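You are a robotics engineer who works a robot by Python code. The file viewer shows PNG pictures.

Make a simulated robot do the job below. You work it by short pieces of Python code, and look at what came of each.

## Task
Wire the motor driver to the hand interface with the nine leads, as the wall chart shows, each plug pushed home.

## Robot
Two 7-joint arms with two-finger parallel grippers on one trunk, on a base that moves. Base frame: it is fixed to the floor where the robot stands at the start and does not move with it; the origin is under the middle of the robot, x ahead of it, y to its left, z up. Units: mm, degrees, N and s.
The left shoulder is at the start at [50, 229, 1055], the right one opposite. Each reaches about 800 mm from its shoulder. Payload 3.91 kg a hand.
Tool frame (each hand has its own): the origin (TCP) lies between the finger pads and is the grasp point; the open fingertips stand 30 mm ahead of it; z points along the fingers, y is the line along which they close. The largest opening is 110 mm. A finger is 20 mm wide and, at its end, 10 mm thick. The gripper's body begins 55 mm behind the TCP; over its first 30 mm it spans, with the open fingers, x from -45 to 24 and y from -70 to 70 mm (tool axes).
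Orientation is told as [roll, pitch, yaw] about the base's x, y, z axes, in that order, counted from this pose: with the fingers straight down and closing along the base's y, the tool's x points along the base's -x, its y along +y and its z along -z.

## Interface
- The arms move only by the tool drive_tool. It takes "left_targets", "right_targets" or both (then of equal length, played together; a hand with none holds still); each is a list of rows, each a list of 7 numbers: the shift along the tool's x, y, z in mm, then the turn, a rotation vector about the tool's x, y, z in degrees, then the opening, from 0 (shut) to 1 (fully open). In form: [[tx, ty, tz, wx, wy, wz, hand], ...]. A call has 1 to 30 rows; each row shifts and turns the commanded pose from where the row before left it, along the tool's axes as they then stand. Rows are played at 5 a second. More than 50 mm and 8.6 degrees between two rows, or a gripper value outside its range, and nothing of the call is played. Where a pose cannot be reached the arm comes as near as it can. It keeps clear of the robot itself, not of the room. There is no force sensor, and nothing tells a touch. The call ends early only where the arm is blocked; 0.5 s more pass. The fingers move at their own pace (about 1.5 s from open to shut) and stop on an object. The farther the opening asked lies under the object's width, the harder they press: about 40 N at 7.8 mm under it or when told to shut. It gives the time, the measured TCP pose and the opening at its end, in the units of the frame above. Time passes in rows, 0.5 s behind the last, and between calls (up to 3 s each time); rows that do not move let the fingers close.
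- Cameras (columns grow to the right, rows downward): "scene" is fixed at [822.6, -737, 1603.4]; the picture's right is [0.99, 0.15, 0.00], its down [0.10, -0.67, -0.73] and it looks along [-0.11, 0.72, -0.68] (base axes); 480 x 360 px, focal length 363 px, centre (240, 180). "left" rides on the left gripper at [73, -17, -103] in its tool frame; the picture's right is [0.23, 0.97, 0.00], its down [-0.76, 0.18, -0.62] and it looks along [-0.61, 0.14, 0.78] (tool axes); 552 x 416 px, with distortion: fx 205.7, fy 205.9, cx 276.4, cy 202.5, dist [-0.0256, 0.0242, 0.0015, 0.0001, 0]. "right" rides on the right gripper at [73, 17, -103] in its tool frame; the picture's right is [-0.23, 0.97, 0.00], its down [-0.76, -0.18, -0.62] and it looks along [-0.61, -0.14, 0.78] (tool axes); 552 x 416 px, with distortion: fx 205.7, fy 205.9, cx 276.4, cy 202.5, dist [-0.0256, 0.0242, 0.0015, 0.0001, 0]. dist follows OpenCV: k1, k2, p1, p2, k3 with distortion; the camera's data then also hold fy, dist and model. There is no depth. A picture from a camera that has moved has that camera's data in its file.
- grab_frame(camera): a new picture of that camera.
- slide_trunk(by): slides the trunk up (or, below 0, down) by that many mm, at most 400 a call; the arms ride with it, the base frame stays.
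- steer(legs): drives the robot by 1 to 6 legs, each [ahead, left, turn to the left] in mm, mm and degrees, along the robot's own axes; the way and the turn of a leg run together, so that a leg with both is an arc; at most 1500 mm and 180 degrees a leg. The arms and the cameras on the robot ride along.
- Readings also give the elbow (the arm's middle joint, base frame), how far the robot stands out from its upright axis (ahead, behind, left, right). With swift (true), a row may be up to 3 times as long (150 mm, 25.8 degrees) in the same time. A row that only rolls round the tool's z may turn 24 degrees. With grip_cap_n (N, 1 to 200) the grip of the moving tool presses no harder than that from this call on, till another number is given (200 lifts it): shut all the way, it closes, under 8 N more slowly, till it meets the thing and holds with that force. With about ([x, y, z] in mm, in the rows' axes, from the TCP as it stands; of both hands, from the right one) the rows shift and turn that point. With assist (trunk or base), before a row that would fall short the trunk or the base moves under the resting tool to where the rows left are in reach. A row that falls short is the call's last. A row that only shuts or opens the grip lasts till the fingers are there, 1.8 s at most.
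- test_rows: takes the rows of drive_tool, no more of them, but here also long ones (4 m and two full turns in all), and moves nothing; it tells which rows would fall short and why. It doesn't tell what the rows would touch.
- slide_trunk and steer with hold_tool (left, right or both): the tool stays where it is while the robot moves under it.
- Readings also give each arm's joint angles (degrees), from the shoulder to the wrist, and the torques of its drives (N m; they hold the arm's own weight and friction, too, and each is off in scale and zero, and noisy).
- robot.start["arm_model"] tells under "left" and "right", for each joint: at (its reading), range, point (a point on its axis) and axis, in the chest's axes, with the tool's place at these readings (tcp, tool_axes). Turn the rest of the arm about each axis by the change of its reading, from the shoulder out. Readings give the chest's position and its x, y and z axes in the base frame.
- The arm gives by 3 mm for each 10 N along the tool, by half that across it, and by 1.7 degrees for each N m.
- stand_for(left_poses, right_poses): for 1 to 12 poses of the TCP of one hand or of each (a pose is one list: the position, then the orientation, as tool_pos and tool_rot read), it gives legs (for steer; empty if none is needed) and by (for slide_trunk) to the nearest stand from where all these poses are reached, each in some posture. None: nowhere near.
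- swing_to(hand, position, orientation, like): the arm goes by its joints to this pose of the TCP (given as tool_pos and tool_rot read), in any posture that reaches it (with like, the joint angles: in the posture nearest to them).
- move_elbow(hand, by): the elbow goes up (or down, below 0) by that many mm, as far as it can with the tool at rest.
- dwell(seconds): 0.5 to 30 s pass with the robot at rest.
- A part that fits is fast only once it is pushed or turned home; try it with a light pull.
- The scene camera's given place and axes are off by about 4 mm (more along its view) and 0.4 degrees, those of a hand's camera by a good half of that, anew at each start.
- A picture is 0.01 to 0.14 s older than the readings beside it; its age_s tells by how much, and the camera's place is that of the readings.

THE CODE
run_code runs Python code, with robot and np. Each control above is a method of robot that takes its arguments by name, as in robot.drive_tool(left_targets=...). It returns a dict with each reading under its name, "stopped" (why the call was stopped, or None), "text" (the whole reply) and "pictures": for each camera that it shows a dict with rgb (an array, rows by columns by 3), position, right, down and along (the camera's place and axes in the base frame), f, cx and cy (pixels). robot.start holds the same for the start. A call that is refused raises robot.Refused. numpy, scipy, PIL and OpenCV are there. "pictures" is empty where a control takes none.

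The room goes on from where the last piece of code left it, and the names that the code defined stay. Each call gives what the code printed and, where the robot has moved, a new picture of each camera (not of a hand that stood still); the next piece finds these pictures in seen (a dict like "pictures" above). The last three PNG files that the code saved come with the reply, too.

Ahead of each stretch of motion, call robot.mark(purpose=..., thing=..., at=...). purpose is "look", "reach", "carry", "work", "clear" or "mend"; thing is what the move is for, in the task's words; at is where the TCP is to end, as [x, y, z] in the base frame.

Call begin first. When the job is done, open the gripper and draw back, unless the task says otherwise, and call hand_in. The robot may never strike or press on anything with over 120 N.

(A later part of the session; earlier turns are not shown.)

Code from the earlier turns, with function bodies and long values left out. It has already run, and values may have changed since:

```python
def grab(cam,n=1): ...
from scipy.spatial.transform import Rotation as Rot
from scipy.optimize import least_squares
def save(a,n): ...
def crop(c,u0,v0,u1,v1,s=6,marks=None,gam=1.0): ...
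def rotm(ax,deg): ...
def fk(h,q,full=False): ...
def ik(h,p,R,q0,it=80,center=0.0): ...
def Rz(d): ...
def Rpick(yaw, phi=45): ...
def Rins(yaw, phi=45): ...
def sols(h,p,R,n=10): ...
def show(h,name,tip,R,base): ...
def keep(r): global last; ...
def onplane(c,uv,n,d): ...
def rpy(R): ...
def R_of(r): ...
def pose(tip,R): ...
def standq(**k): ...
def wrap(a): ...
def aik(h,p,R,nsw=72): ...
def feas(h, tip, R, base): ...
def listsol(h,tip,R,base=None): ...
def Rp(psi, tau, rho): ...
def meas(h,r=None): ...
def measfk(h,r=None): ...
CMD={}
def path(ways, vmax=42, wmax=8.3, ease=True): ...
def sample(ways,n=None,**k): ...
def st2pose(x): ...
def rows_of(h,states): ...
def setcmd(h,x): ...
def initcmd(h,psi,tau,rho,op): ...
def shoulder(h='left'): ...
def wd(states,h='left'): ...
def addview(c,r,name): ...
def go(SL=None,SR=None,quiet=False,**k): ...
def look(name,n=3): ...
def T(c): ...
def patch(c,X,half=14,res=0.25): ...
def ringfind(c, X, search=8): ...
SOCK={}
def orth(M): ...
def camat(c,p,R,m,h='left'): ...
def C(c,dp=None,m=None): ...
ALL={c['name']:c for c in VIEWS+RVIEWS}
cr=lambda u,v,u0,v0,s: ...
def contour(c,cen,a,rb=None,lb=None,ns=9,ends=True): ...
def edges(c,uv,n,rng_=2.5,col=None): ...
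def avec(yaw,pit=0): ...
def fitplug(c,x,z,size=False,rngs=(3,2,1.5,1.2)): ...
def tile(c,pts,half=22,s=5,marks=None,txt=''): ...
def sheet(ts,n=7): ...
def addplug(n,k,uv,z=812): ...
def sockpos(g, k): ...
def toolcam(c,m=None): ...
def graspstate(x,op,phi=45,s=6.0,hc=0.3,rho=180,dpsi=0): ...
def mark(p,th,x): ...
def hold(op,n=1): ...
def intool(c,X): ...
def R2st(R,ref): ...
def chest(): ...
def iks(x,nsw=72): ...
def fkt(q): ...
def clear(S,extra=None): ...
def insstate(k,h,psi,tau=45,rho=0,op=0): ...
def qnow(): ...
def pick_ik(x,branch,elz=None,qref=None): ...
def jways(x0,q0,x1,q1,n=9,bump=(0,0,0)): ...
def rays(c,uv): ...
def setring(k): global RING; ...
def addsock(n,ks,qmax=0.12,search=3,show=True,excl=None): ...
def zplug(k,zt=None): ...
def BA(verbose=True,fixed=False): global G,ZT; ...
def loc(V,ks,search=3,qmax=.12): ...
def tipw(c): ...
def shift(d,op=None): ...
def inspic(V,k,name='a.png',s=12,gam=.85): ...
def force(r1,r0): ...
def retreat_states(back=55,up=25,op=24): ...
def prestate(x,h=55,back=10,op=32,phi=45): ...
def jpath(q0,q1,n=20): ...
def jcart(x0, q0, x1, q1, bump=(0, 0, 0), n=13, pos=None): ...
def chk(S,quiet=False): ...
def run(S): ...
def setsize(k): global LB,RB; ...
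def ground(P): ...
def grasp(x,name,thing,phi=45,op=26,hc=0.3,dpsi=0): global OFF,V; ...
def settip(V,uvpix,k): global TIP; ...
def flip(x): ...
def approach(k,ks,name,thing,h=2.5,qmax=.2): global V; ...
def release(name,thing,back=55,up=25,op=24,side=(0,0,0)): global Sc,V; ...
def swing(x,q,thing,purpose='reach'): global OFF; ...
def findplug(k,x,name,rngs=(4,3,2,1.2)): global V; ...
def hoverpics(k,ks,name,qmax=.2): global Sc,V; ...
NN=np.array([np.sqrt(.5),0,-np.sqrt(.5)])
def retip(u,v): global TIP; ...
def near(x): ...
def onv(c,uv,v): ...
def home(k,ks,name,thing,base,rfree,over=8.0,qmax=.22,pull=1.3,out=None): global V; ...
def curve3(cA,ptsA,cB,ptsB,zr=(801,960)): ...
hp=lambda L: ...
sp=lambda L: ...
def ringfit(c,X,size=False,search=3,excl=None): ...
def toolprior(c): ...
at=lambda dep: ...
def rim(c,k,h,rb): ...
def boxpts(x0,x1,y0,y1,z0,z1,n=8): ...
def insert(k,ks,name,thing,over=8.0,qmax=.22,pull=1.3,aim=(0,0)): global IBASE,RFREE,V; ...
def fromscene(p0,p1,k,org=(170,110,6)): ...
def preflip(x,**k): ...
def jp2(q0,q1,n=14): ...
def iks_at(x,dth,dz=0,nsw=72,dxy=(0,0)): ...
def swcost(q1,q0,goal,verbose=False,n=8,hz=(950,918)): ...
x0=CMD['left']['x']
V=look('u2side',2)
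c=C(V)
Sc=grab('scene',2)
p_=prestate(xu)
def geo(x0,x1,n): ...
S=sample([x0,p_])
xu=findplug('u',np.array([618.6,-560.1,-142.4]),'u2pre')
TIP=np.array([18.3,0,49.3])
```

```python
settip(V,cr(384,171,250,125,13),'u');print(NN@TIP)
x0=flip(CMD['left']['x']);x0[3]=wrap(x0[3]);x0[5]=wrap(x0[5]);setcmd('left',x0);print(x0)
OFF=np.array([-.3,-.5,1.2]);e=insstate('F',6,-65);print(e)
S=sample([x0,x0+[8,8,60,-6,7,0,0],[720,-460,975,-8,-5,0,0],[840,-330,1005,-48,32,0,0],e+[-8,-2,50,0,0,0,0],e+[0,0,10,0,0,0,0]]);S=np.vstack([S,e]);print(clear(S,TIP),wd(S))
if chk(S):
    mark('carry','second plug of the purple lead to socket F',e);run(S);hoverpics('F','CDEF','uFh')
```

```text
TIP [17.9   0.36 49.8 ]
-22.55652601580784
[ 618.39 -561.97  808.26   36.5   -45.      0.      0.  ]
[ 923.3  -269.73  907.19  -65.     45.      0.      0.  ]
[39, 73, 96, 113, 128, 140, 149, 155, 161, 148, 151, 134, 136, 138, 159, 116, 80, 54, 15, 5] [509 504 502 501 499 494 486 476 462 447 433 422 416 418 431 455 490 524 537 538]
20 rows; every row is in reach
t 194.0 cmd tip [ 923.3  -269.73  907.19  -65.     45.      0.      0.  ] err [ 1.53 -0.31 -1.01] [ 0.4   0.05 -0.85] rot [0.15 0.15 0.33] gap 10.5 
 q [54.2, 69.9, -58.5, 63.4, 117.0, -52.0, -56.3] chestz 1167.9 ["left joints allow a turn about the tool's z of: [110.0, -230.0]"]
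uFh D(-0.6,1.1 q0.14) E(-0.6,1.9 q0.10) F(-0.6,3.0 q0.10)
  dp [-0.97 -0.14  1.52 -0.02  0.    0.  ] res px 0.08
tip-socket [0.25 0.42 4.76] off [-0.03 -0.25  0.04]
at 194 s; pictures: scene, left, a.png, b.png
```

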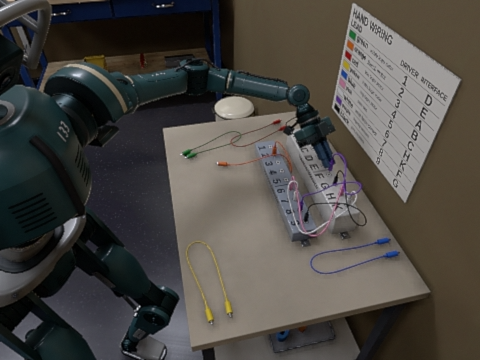

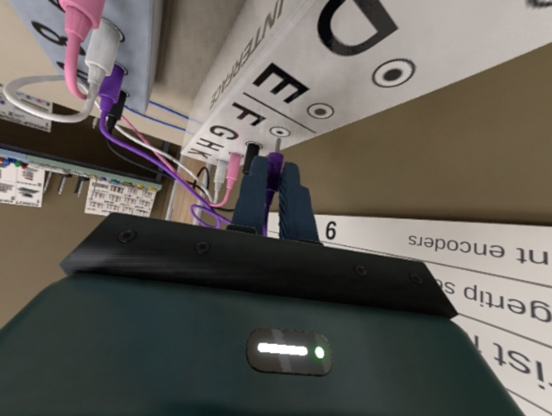

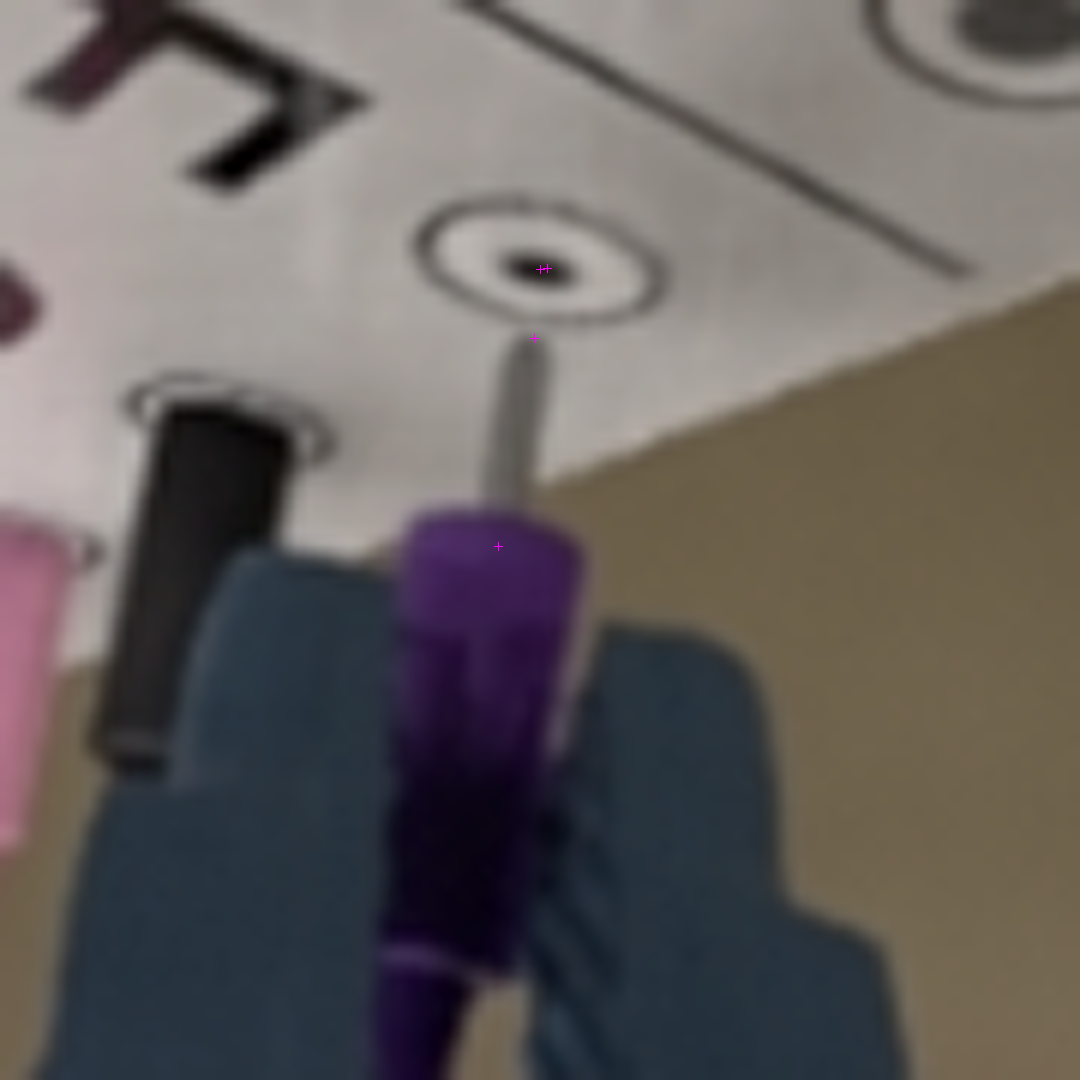

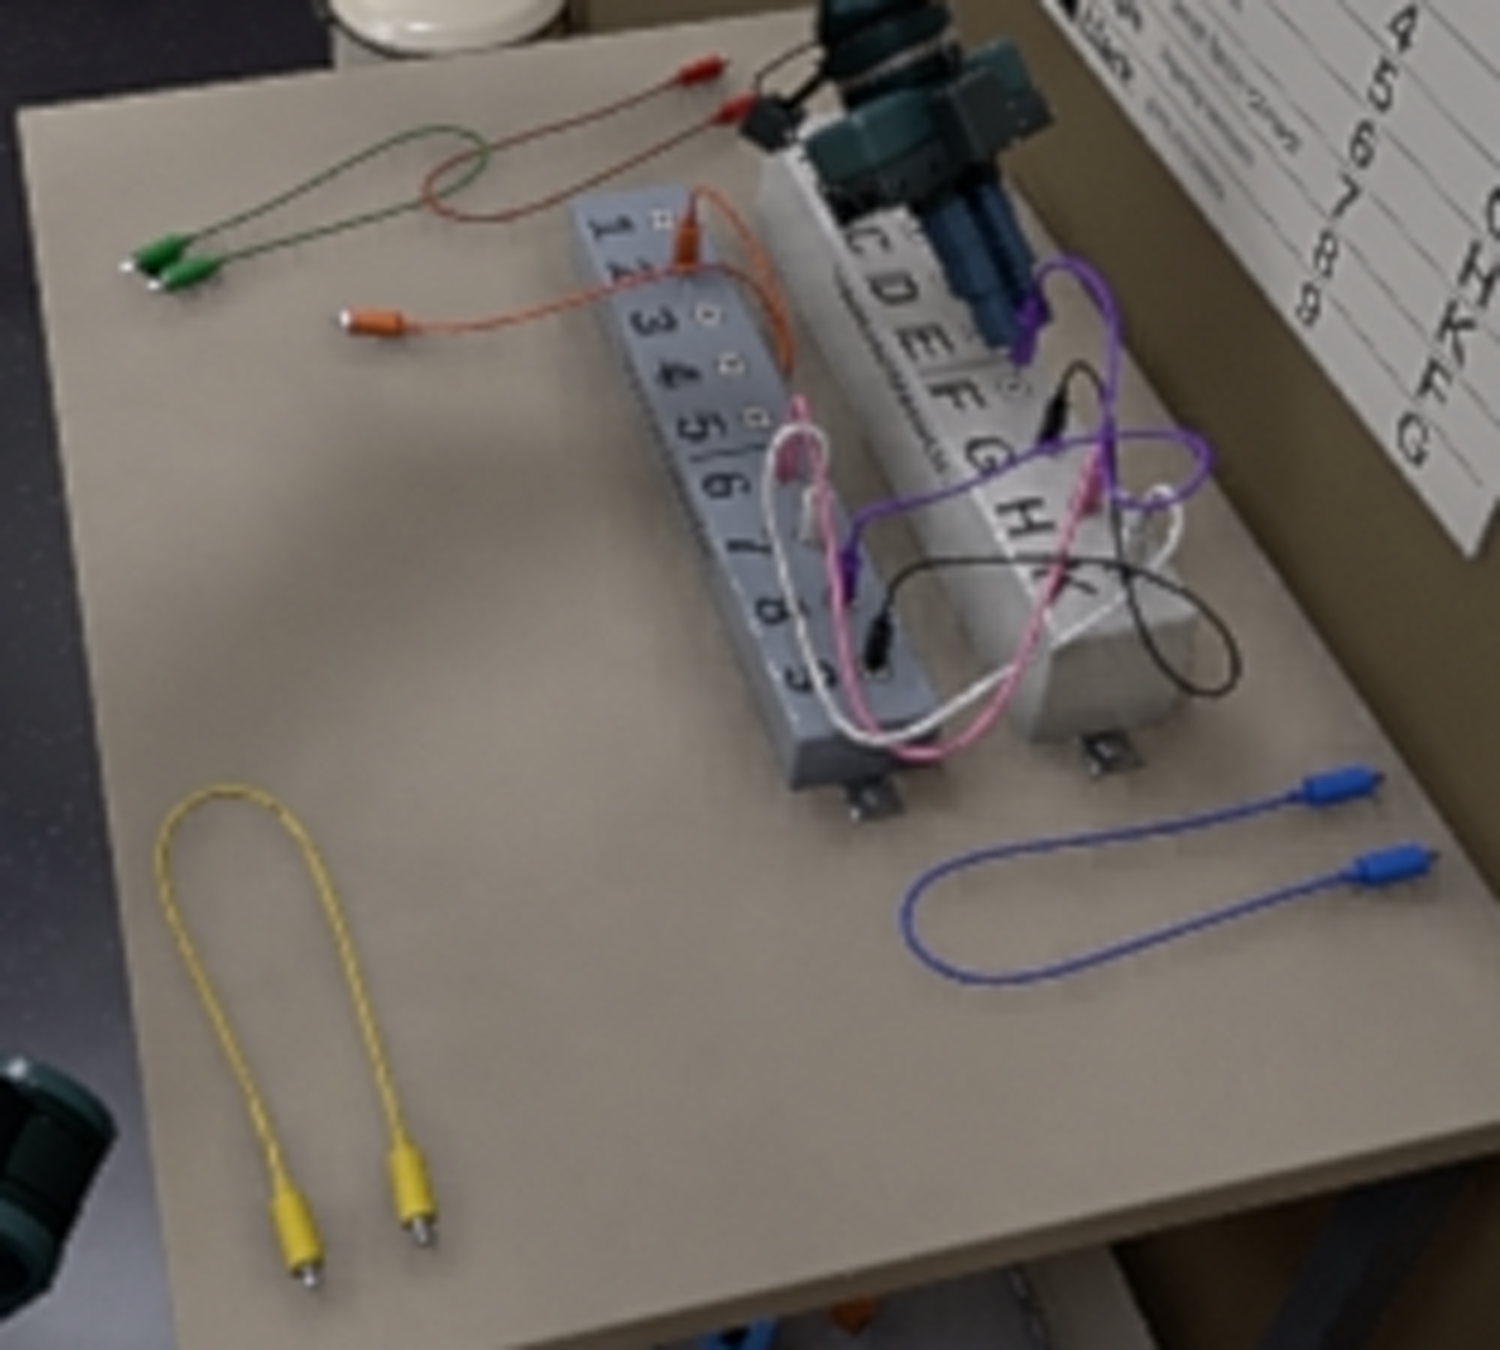

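```python
retip(530,335);print(tipw(C(V))-SOCK['F'])
insert('F','CDE','uF','purple plug in socket F',over=8.5)
```

```text
TIP [17.98  0.05 49.88] perp -22.556526015807833 along 47.986078177813525
[-0.03  0.29  4.65]
t 195.4 cmd tip [ 923.33 -270.02  895.55  -65.     45.      0.      0.  ] err [0.69 0.63 1.64] [ 0.   -0.05  1.48] rot [-0.18 -0.08 -0.1 ] gap 10.5 
 q [56.3, 70.1, -63.0, 62.7, 120.4, -50.5, -58.7] chestz 1164.0 ["left joints allow a turn about the tool's z of: [110.0, -240.0]"]
uFi D(-0.7,1.7 q0.13) E(-0.9,2.3 q0.11)
  dp [-0.21 -1.08  0.83 -0.02  0.    0.01] res px 0.09
IN [-0.01 -0.2  -4.53] [ 1.08 -1.48 -4.27]
t 196.5 cmd tip [ 923.33 -270.02  880.05  -65.     45.      0.      0.  ] err [-0.    1.34  7.14] [0.38 1.09 6.88] rot [-0.61 -0.36 -0.03] gap 10.5 
 q [54.6, 69.4, -62.4, 61.7, 121.6, -49.3, -60.5] chestz 1163.8 ["left joints allow a turn about the tool's z of: [110.0, -240.0]"]
uFs D(-1.1,1.7 q0.14) E(-1.3,2.6 q0.16)
  dp [-0.25 -0.89  0.99 -0.02  0.    0.01] res px 0.12
PRESS [  0.12  -0.36 -14.21] [  3.4   -3.77 -12.85]
t 197.1 cmd tip [ 923.33 -270.02  889.85  -65.     45.      0.      0.  ] err [ 0.35  0.87 -2.26] [ 0.94  0.33 -0.94] rot [ 0.12 -0.02  0.17] gap 10.5 
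 q [55.2, 69.6, -62.6, 62.3, 120.3, -49.8, -59.1] chestz 1164.7 ["left joints allow a turn about the tool's z of: [110.0, -240.0]"]
uFp D(-0.7,1.7 q0.12) E(-0.7,2.1 q0.15)
  dp [ 0.09 -1.35  0.46  0.   -0.    0.  ] res px 0.03
PULL [  0.07  -0.11 -13.97] [-1.68 -1.04  2.68]
at 197 s; pictures: scene, left, a.png
```

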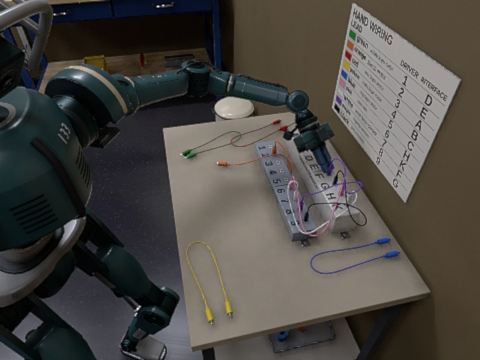

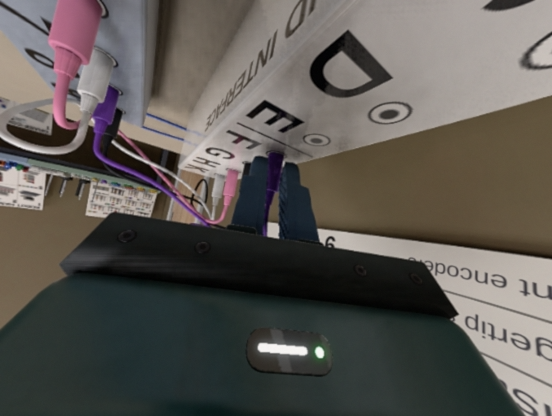

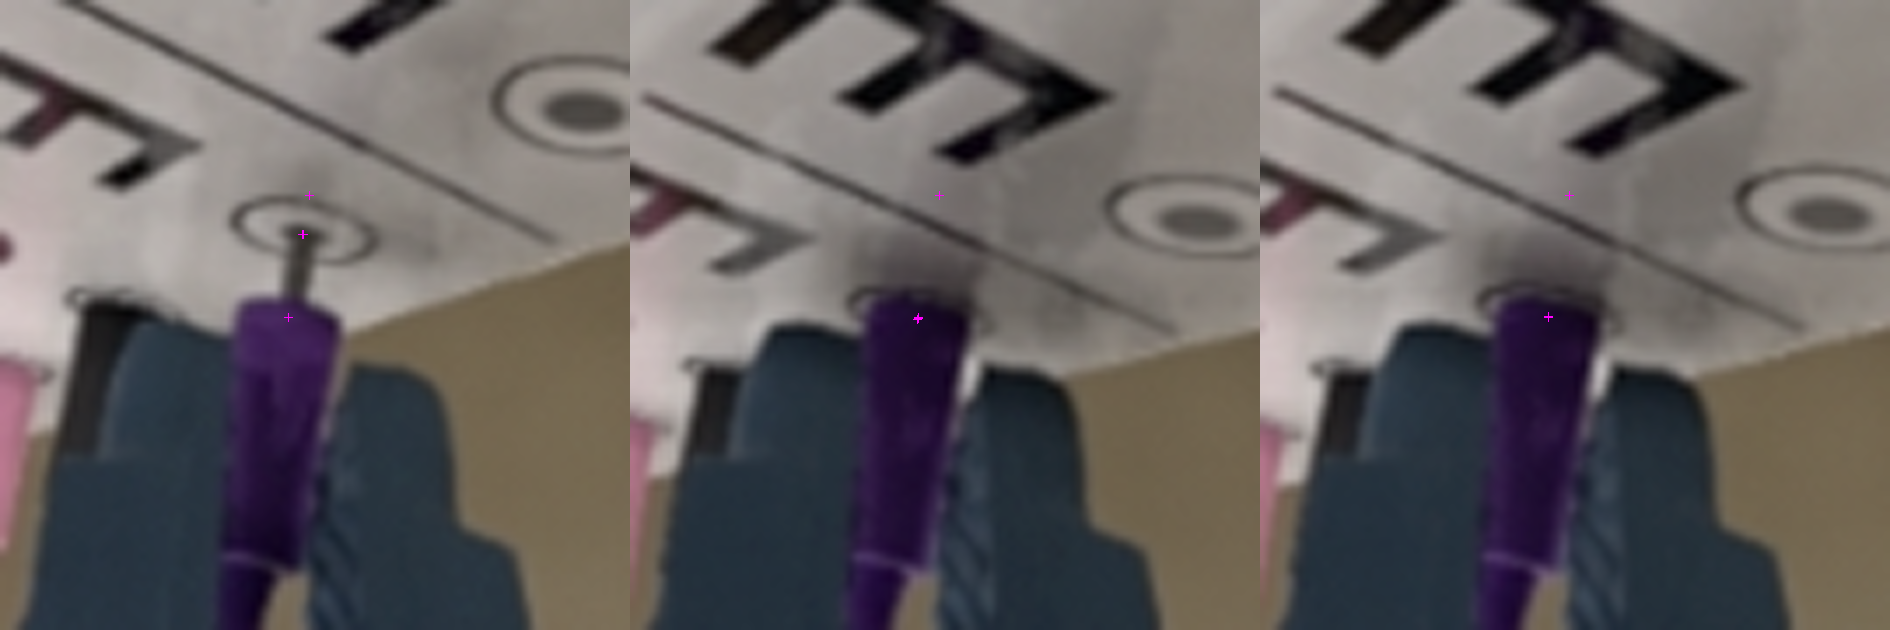

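```python
release('uFr','purple plug in socket F',back=55,up=35,op=24)
c=loc(V,'CDE',qmax=.22)
m=np.vstack([rim(c,k,27,5.7) for k in 'FGHK']+[rim(c,k,0,5.7) for k in 'FGHK'])
save(crop(V,215,85,315,175,11,m,.6),'c.png')
```

```text
t 198.9 cmd tip [ 906.89 -234.78  963.74  -65.     45.      0.     32.  ] err [-0.04 -0.12  0.15] [ 0.36 -0.06  0.95] rot [-0.  -0.   0.2] gap 32.1 
 q [58.3, 79.0, -59.1, 70.5, 119.4, -56.5, -53.5] chestz 1165.0 ["left joints allow a turn about the tool's z of: [120.0, -230.0]"]
uFr D(0.4,1.6 q0.09) E(0.3,1.9 q0.07)
  dp [-0.81 -1.17  0.7  -0.02  0.01  0.  ] res px 0.08
at 199 s; pictures: scene, left, b.png, a.png, c.png
```

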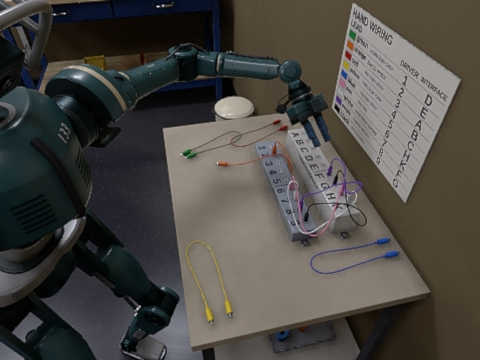

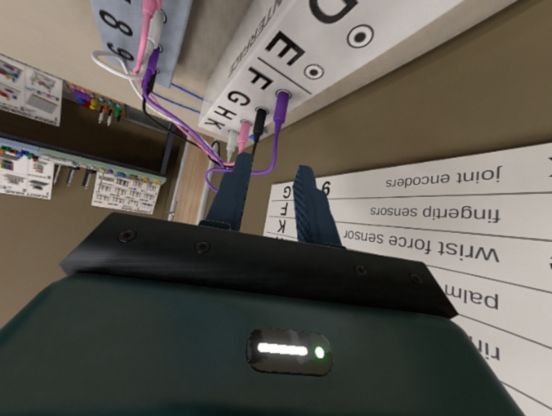

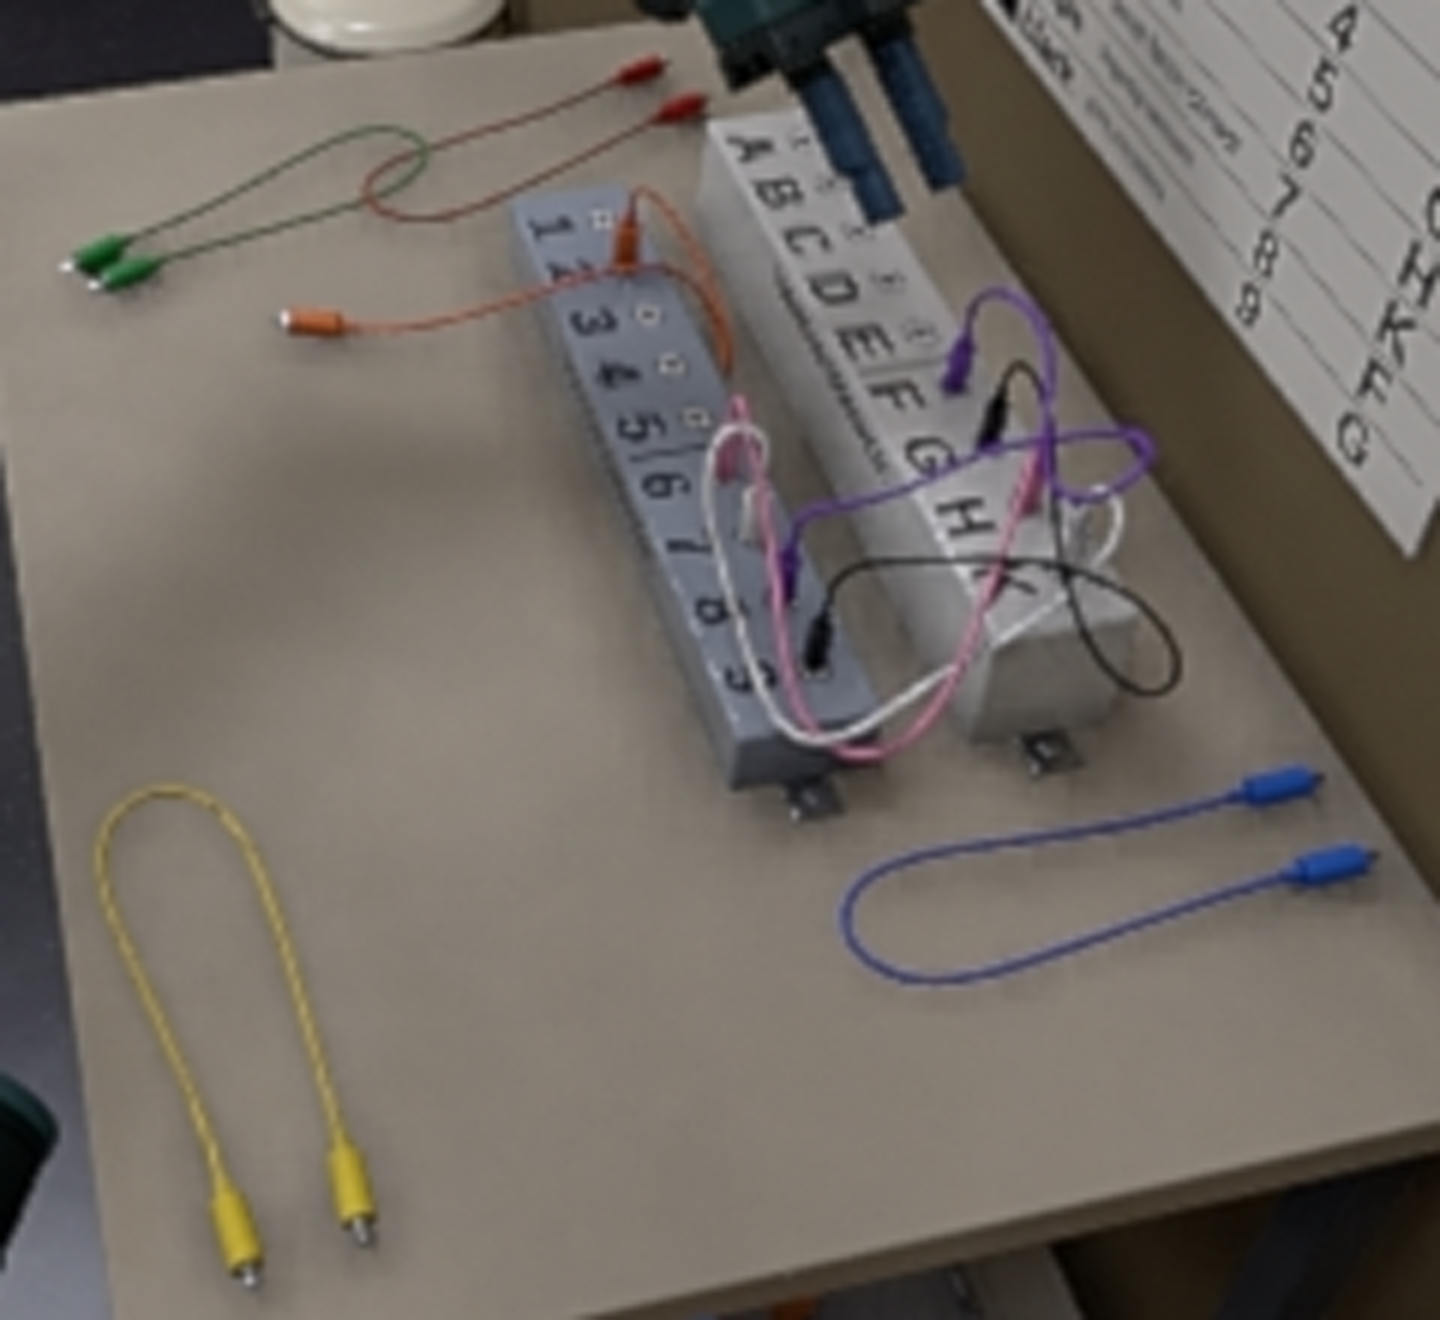

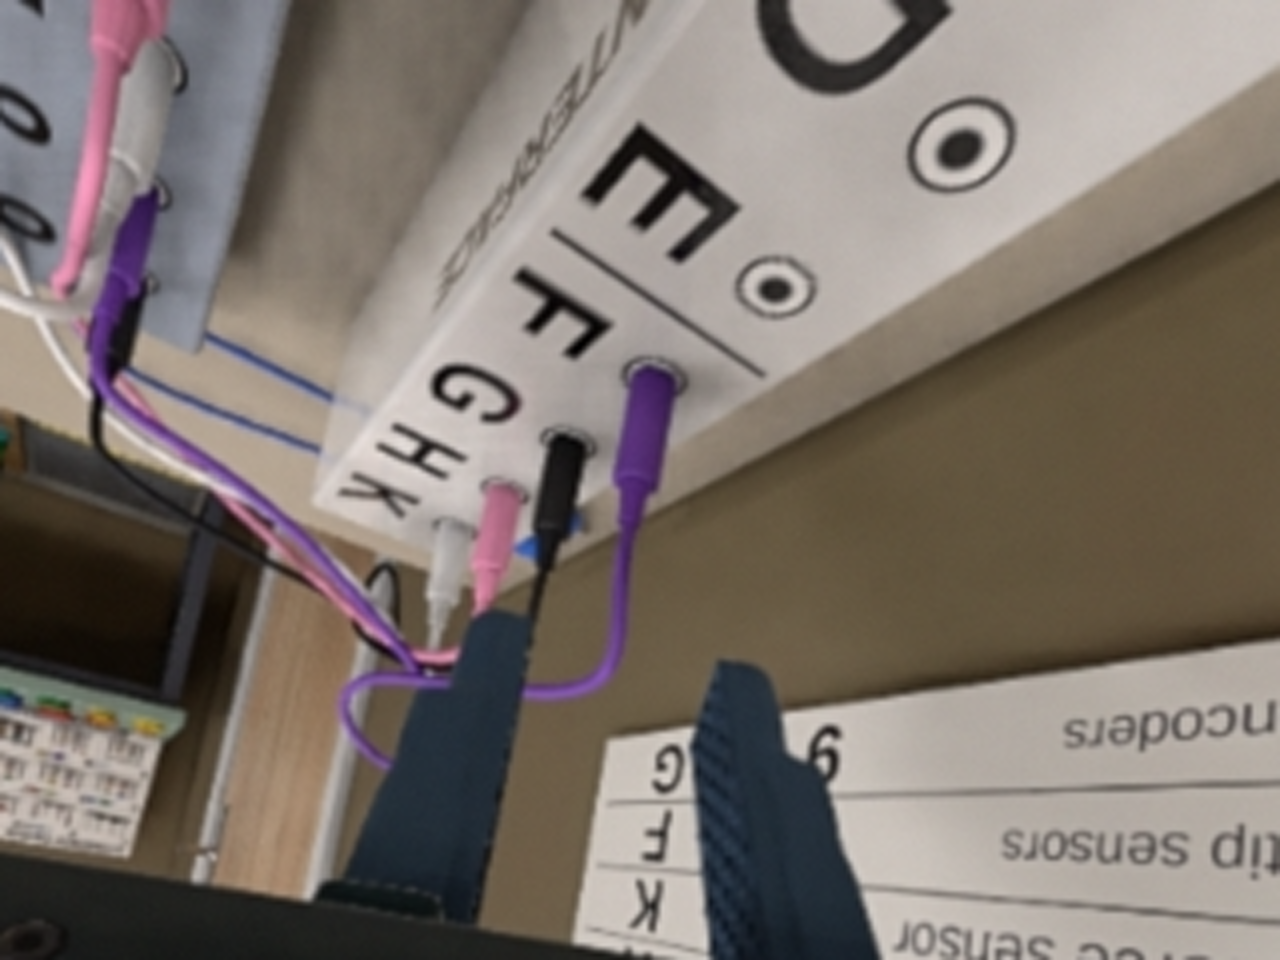

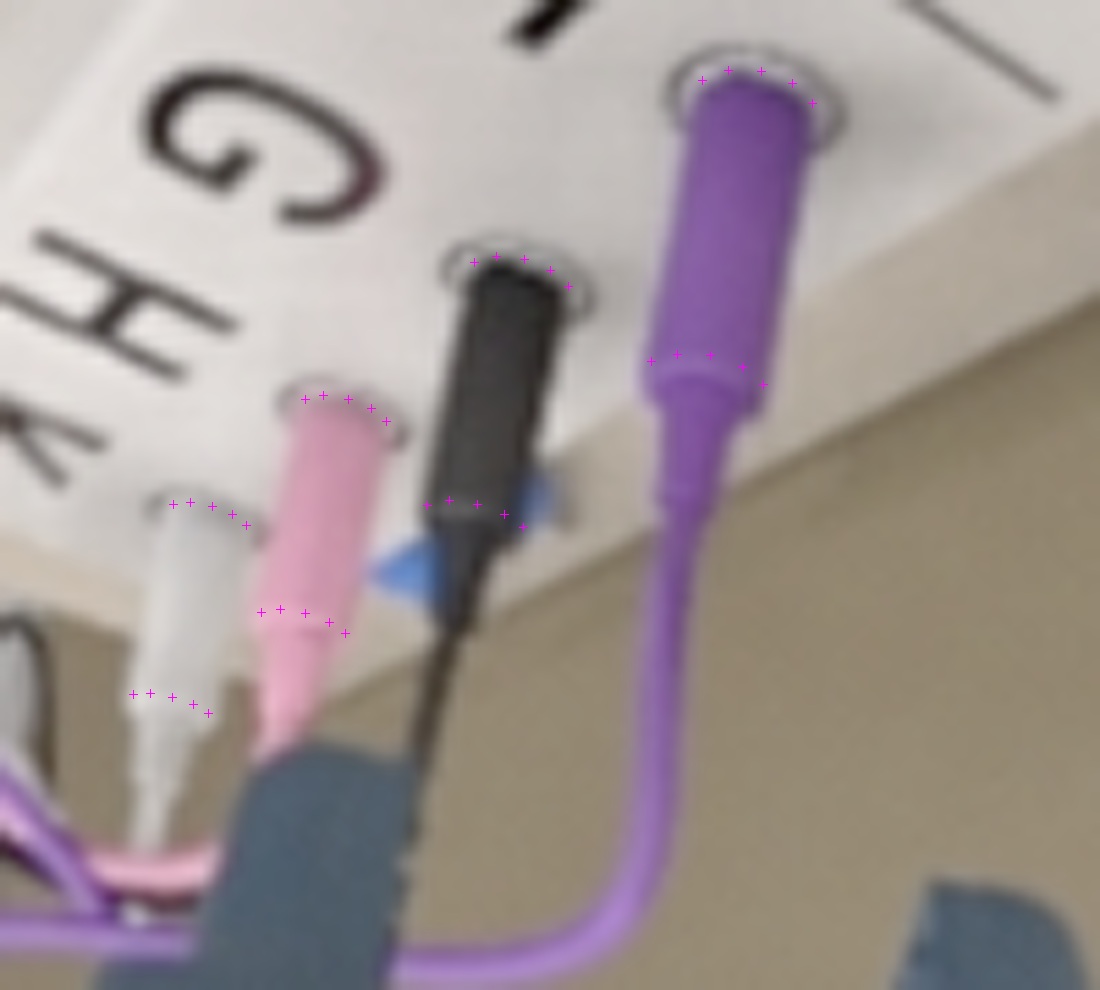

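```python
xo=fromscene((290,321),(343,323),'o');print(xo)
xo=np.array([642,-73,156.]);OFF=np.array([-.4,-.3,1.0]);p_=preflip(xo,op=36);print(p_);x0=CMD['left']['x']
S=sample([x0,[810,-170,975,-50,18,0,34],[710,-105,935,-34,-20,0,36],p_]);print(clear(S),wd(S))
if chk(np.vstack([S,p_+[-9,4,-55,0,0,0,0]])):
    mark('reach','second plug of the orange lead',p_);go(S);xo=findplug('o',xo,'o2pre',(6,4,3,2,1.2))
```

```text
[642.41 -72.74 163.56]
[650.56 -76.33 862.28 -24.   -45.     0.    36.  ]
[88, 127, 130, 131, 129, 124, 113, 140, 126, 107, 82, 54] [492 468 451 439 433 432 433 438 444 454 468 486]
13 rows; every row is in reach
t 201.7 cmd tip [650.56 -76.33 862.28 -24.   -45.     0.    36.  ] err [0.22 0.48 1.21] [ 0.54  0.29 -1.2 ] rot [0.25 0.22 0.26] gap 35.9 
 q [52.2, 79.0, -72.3, 81.9, 94.3, -114.3, 11.6] chestz 1163.9 ["left joints allow a turn about the tool's z of: [180.0, -160.0]"]
[640.92 -74.24 155.76] 0.056945896613408514 sized [640.99 -74.28 155.82   6.72  27.21] 0.025720115286364642 off [ 0.16  0.15 -0.04]
at 202 s; pictures: scene, left, a.png
```

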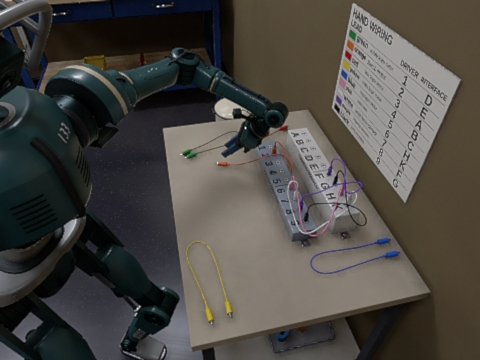

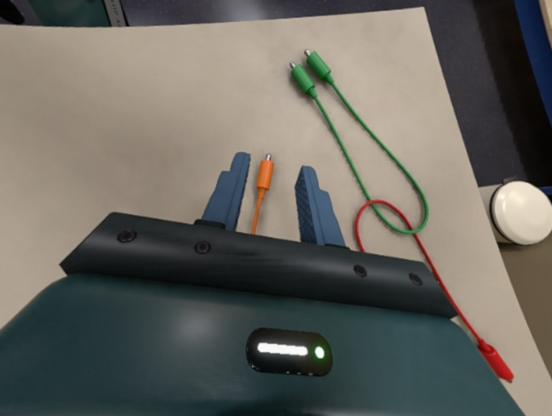

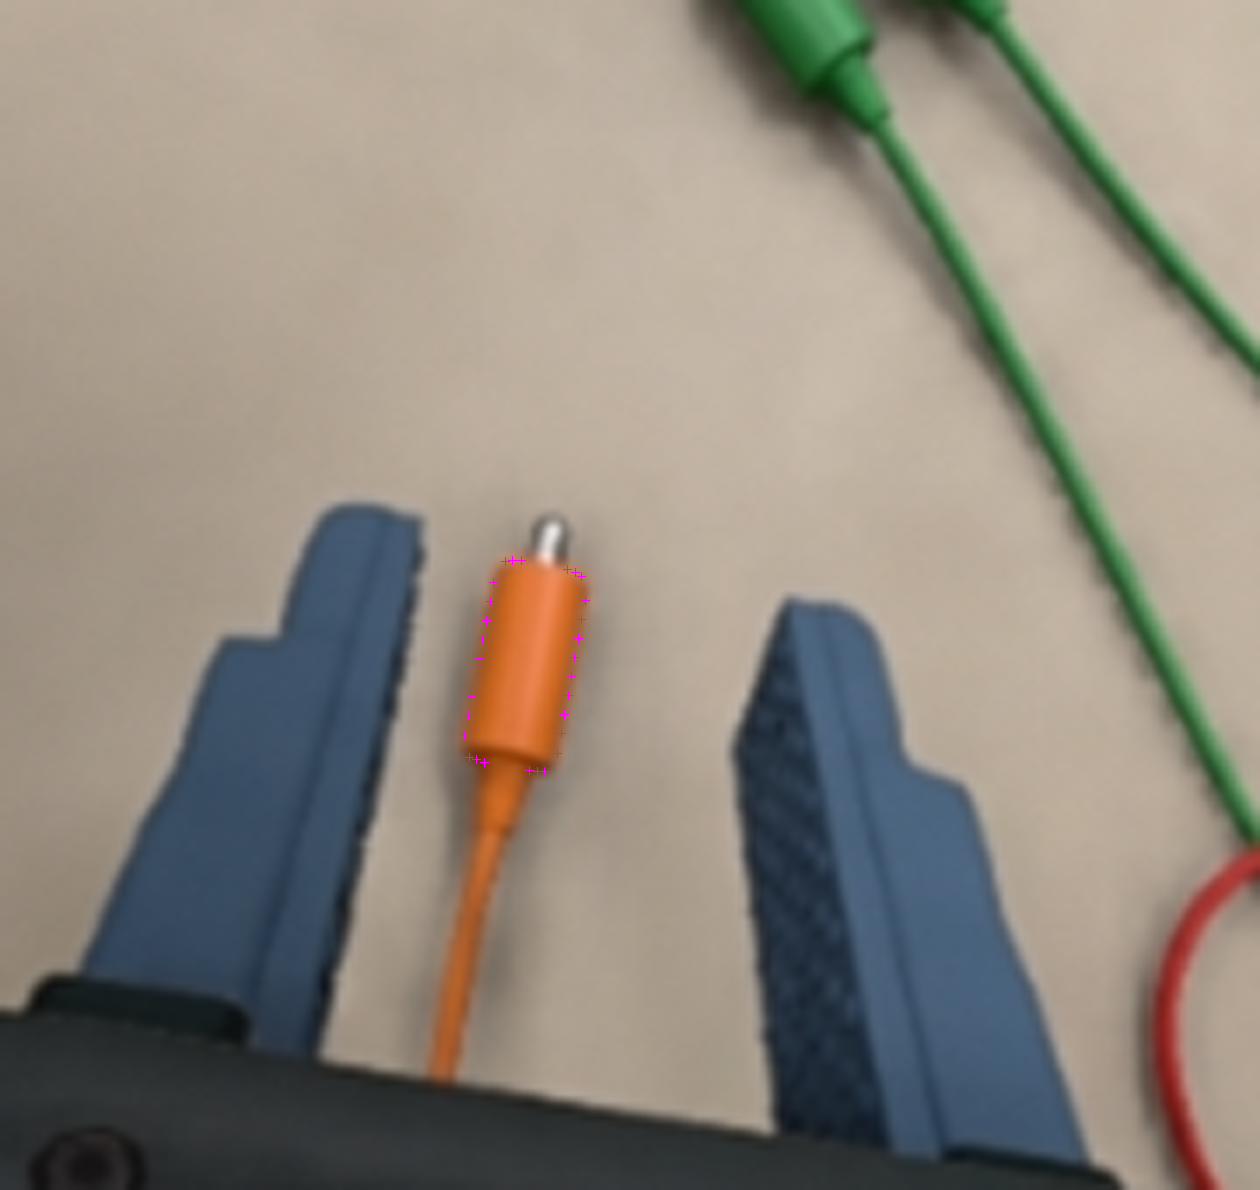

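```python
def fit3(cams,x,k,rngs=(2,1.5,1.2)):
    setsize(k);y=np.r_[x[0],x[1],zplug(k),x[2],0.,np.zeros(2*len(cams))]
    def ax(y): return np.array([np.cos(np.radians(y[3]))*np.cos(np.radians(y[4])),np.sin(np.radians(y[3]))*np.cos(np.radians(y[4])),-np.sin(np.radians(y[4]))])
    def con(y,i):
        uv,n=contour(cams[i],y[:3],ax(y));return uv+y[5+2*i:7+2*i],n
    for rg in rngs:
        T_=[]
        for i,c in enumerate(cams):
            uv,n=con(y,i);s,g=edges(c,uv,n,rg);T_.append((uv+s[:,None]*n,n,np.sqrt(np.minimum(g/(np.median(g)+1e-6),1))))
        y=least_squares(lambda y:np.concatenate([w*((con(y,i)[0]-tg)*n).sum(1) for i,(tg,n,w) in enumerate(T_)]+[y[5:]*.3]),y,loss='soft_l1',f_scale=.25).x
    return y
print(fit3([C(V),C(ALL['loops'])],xo,'o'));print(fit3([C(V),C(ALL['loops']),C(Sc)],xo,'o'))
print(fitplug(C(ALL['loops']),xo,zplug('o'),False,(3,2,1.2)),fitplug(C(Sc),xo,zplug('o'),False,(2,1.5,1.2)))
save(crop(Sc,210,152,245,175,30,contour(C(Sc),np.r_[xo[:2],zplug('o')],avec(xo[2]))[0],.8),'a.png')
```

```text
[640.78 -73.58 807.52 156.05   2.16  -0.61   0.3    0.11   0.45]
[640.93 -73.83 807.28 156.49   6.16  -0.36   0.05   0.17   0.38   0.21  -0.1 ]
(array([641.  , -73.52, 155.52]), np.float64(0.19628743308335916), np.float64(33.10988452881376)) (array([641.62, -73.76, 158.92]), np.float64(0.09967005953040603), np.float64(34.248470220315646))
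at 202 s; pictures: a.png
```

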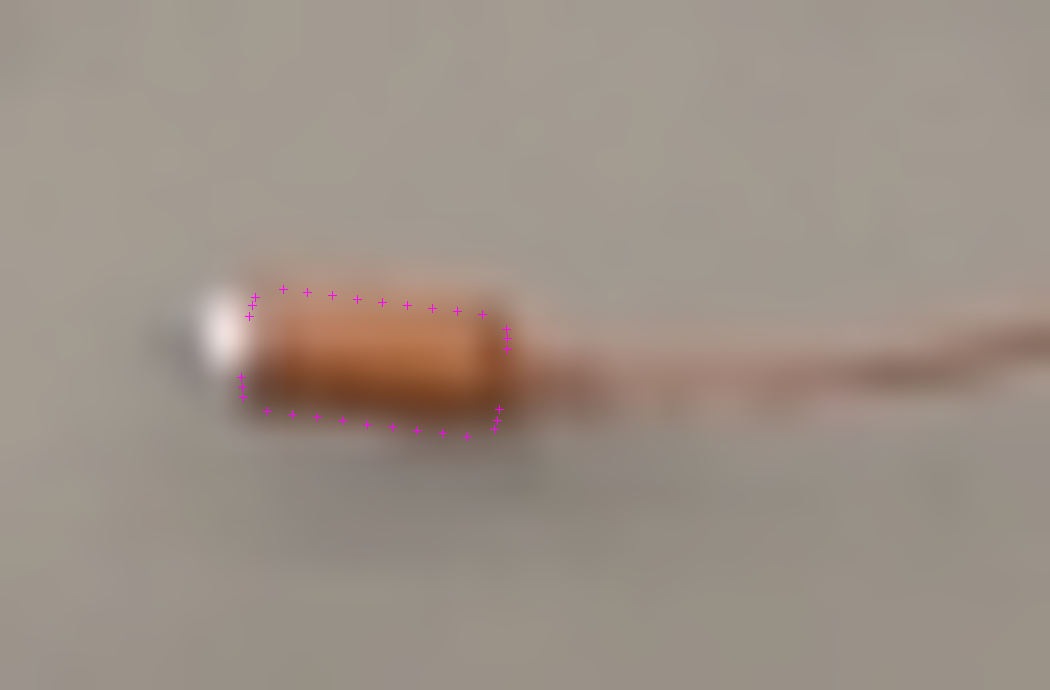

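```python
LP=10.;TIP=np.array([15.3,-.2,45.8]);setsize('o');xo=np.array([640.95,-74.2,156.0])
grasp(xo,'o2g','second plug of the orange lead',op=28,hc=0.3)
```

```text
5 rows; every row is in reach
t 203.5 cmd tip [639.81 -73.91 808.32 -24.   -45.     0.     0.  ] err [0.23 1.37 0.07] [ 0.6   1.07 -1.11] rot [0.06 0.3  0.07] gap 12.1 
 q [46.7, 76.2, -74.4, 78.7, 93.4, -106.6, 10.1] chestz 1163.9 ["left joints allow a turn about the tool's z of: [180.0, -160.0]"]
off [ 0.02  0.85 -0.16]
at 204 s; pictures: scene, left, a.png
```

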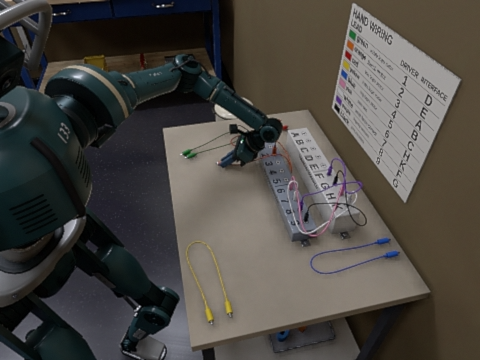

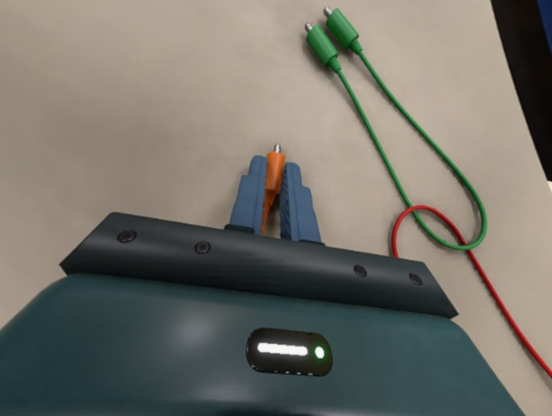

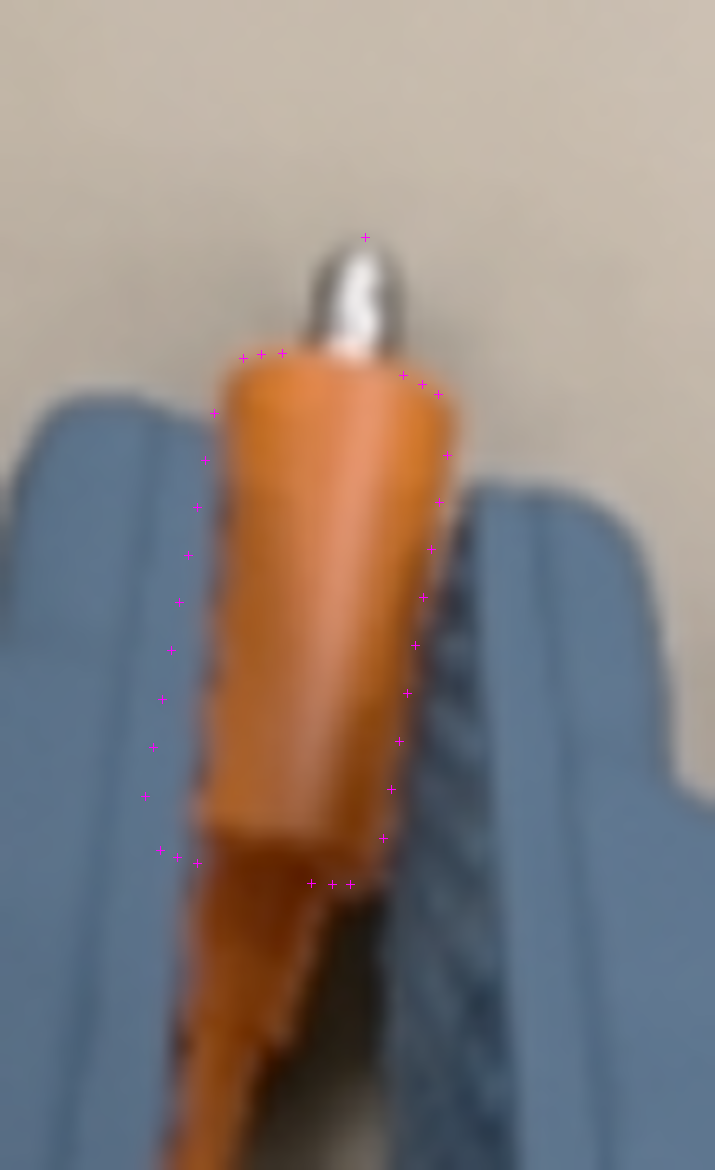

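```python
settip(V,cr(366,240,250,125,13),'o');print(NN@TIP)
x0=CMD['left']['x'];OFF=np.array([-.1,-.3,.5]);e=insstate('E',6,-65);print(e)
S=sample([x0,x0+[5,-4,55,-2,6,0,0],[725,-130,965,-38,2,0,0],[850,-200,995,-56,35,0,0],e+[-6,3,46,0,0,0,0],e+[0,0,10,0,0,0,0]]);S=np.vstack([S,e]);print(clear(S,TIP),wd(S))
if chk(S):
    mark('carry','second plug of the orange lead to socket E',e);run(S);hoverpics('E','BCDE','oEh')
```

```text
TIP [15.02 -0.05 46.09]
-21.969174847771143
[ 923.86 -228.29  903.24  -65.     45.      0.      0.  ]
[38, 75, 98, 115, 128, 139, 147, 135, 122, 128, 131, 124, 81, 54, 15, 5] [470 444 425 412 402 396 394 396 404 418 438 467 503 534 546 548]
16 rows; every row is in reach
t 207.1 cmd tip [ 923.86 -228.29  903.24  -65.     45.      0.      0.  ] err [-0.7   0.57  0.25] [-0.89  0.81 -0.65] rot [ 0.21 -0.22 -0.12] gap 12.1 
 q [56.3, 73.5, -64.4, 60.1, 126.0, -53.1, -64.9] chestz 1166.0 ["left joints allow a turn about the tool's z of: [110.0, -240.0]"]
oEh C(-0.7,0.7 q0.10) D(-0.9,1.0 q0.11)
  dp [ 0.25 -0.34  0.51 -0.01 -0.    0.01] res px 0.1
tip-socket [-0.83  0.54  5.95] off [-1.07  0.12  0.47]
at 207 s; pictures: scene, left, a.png, b.png
```

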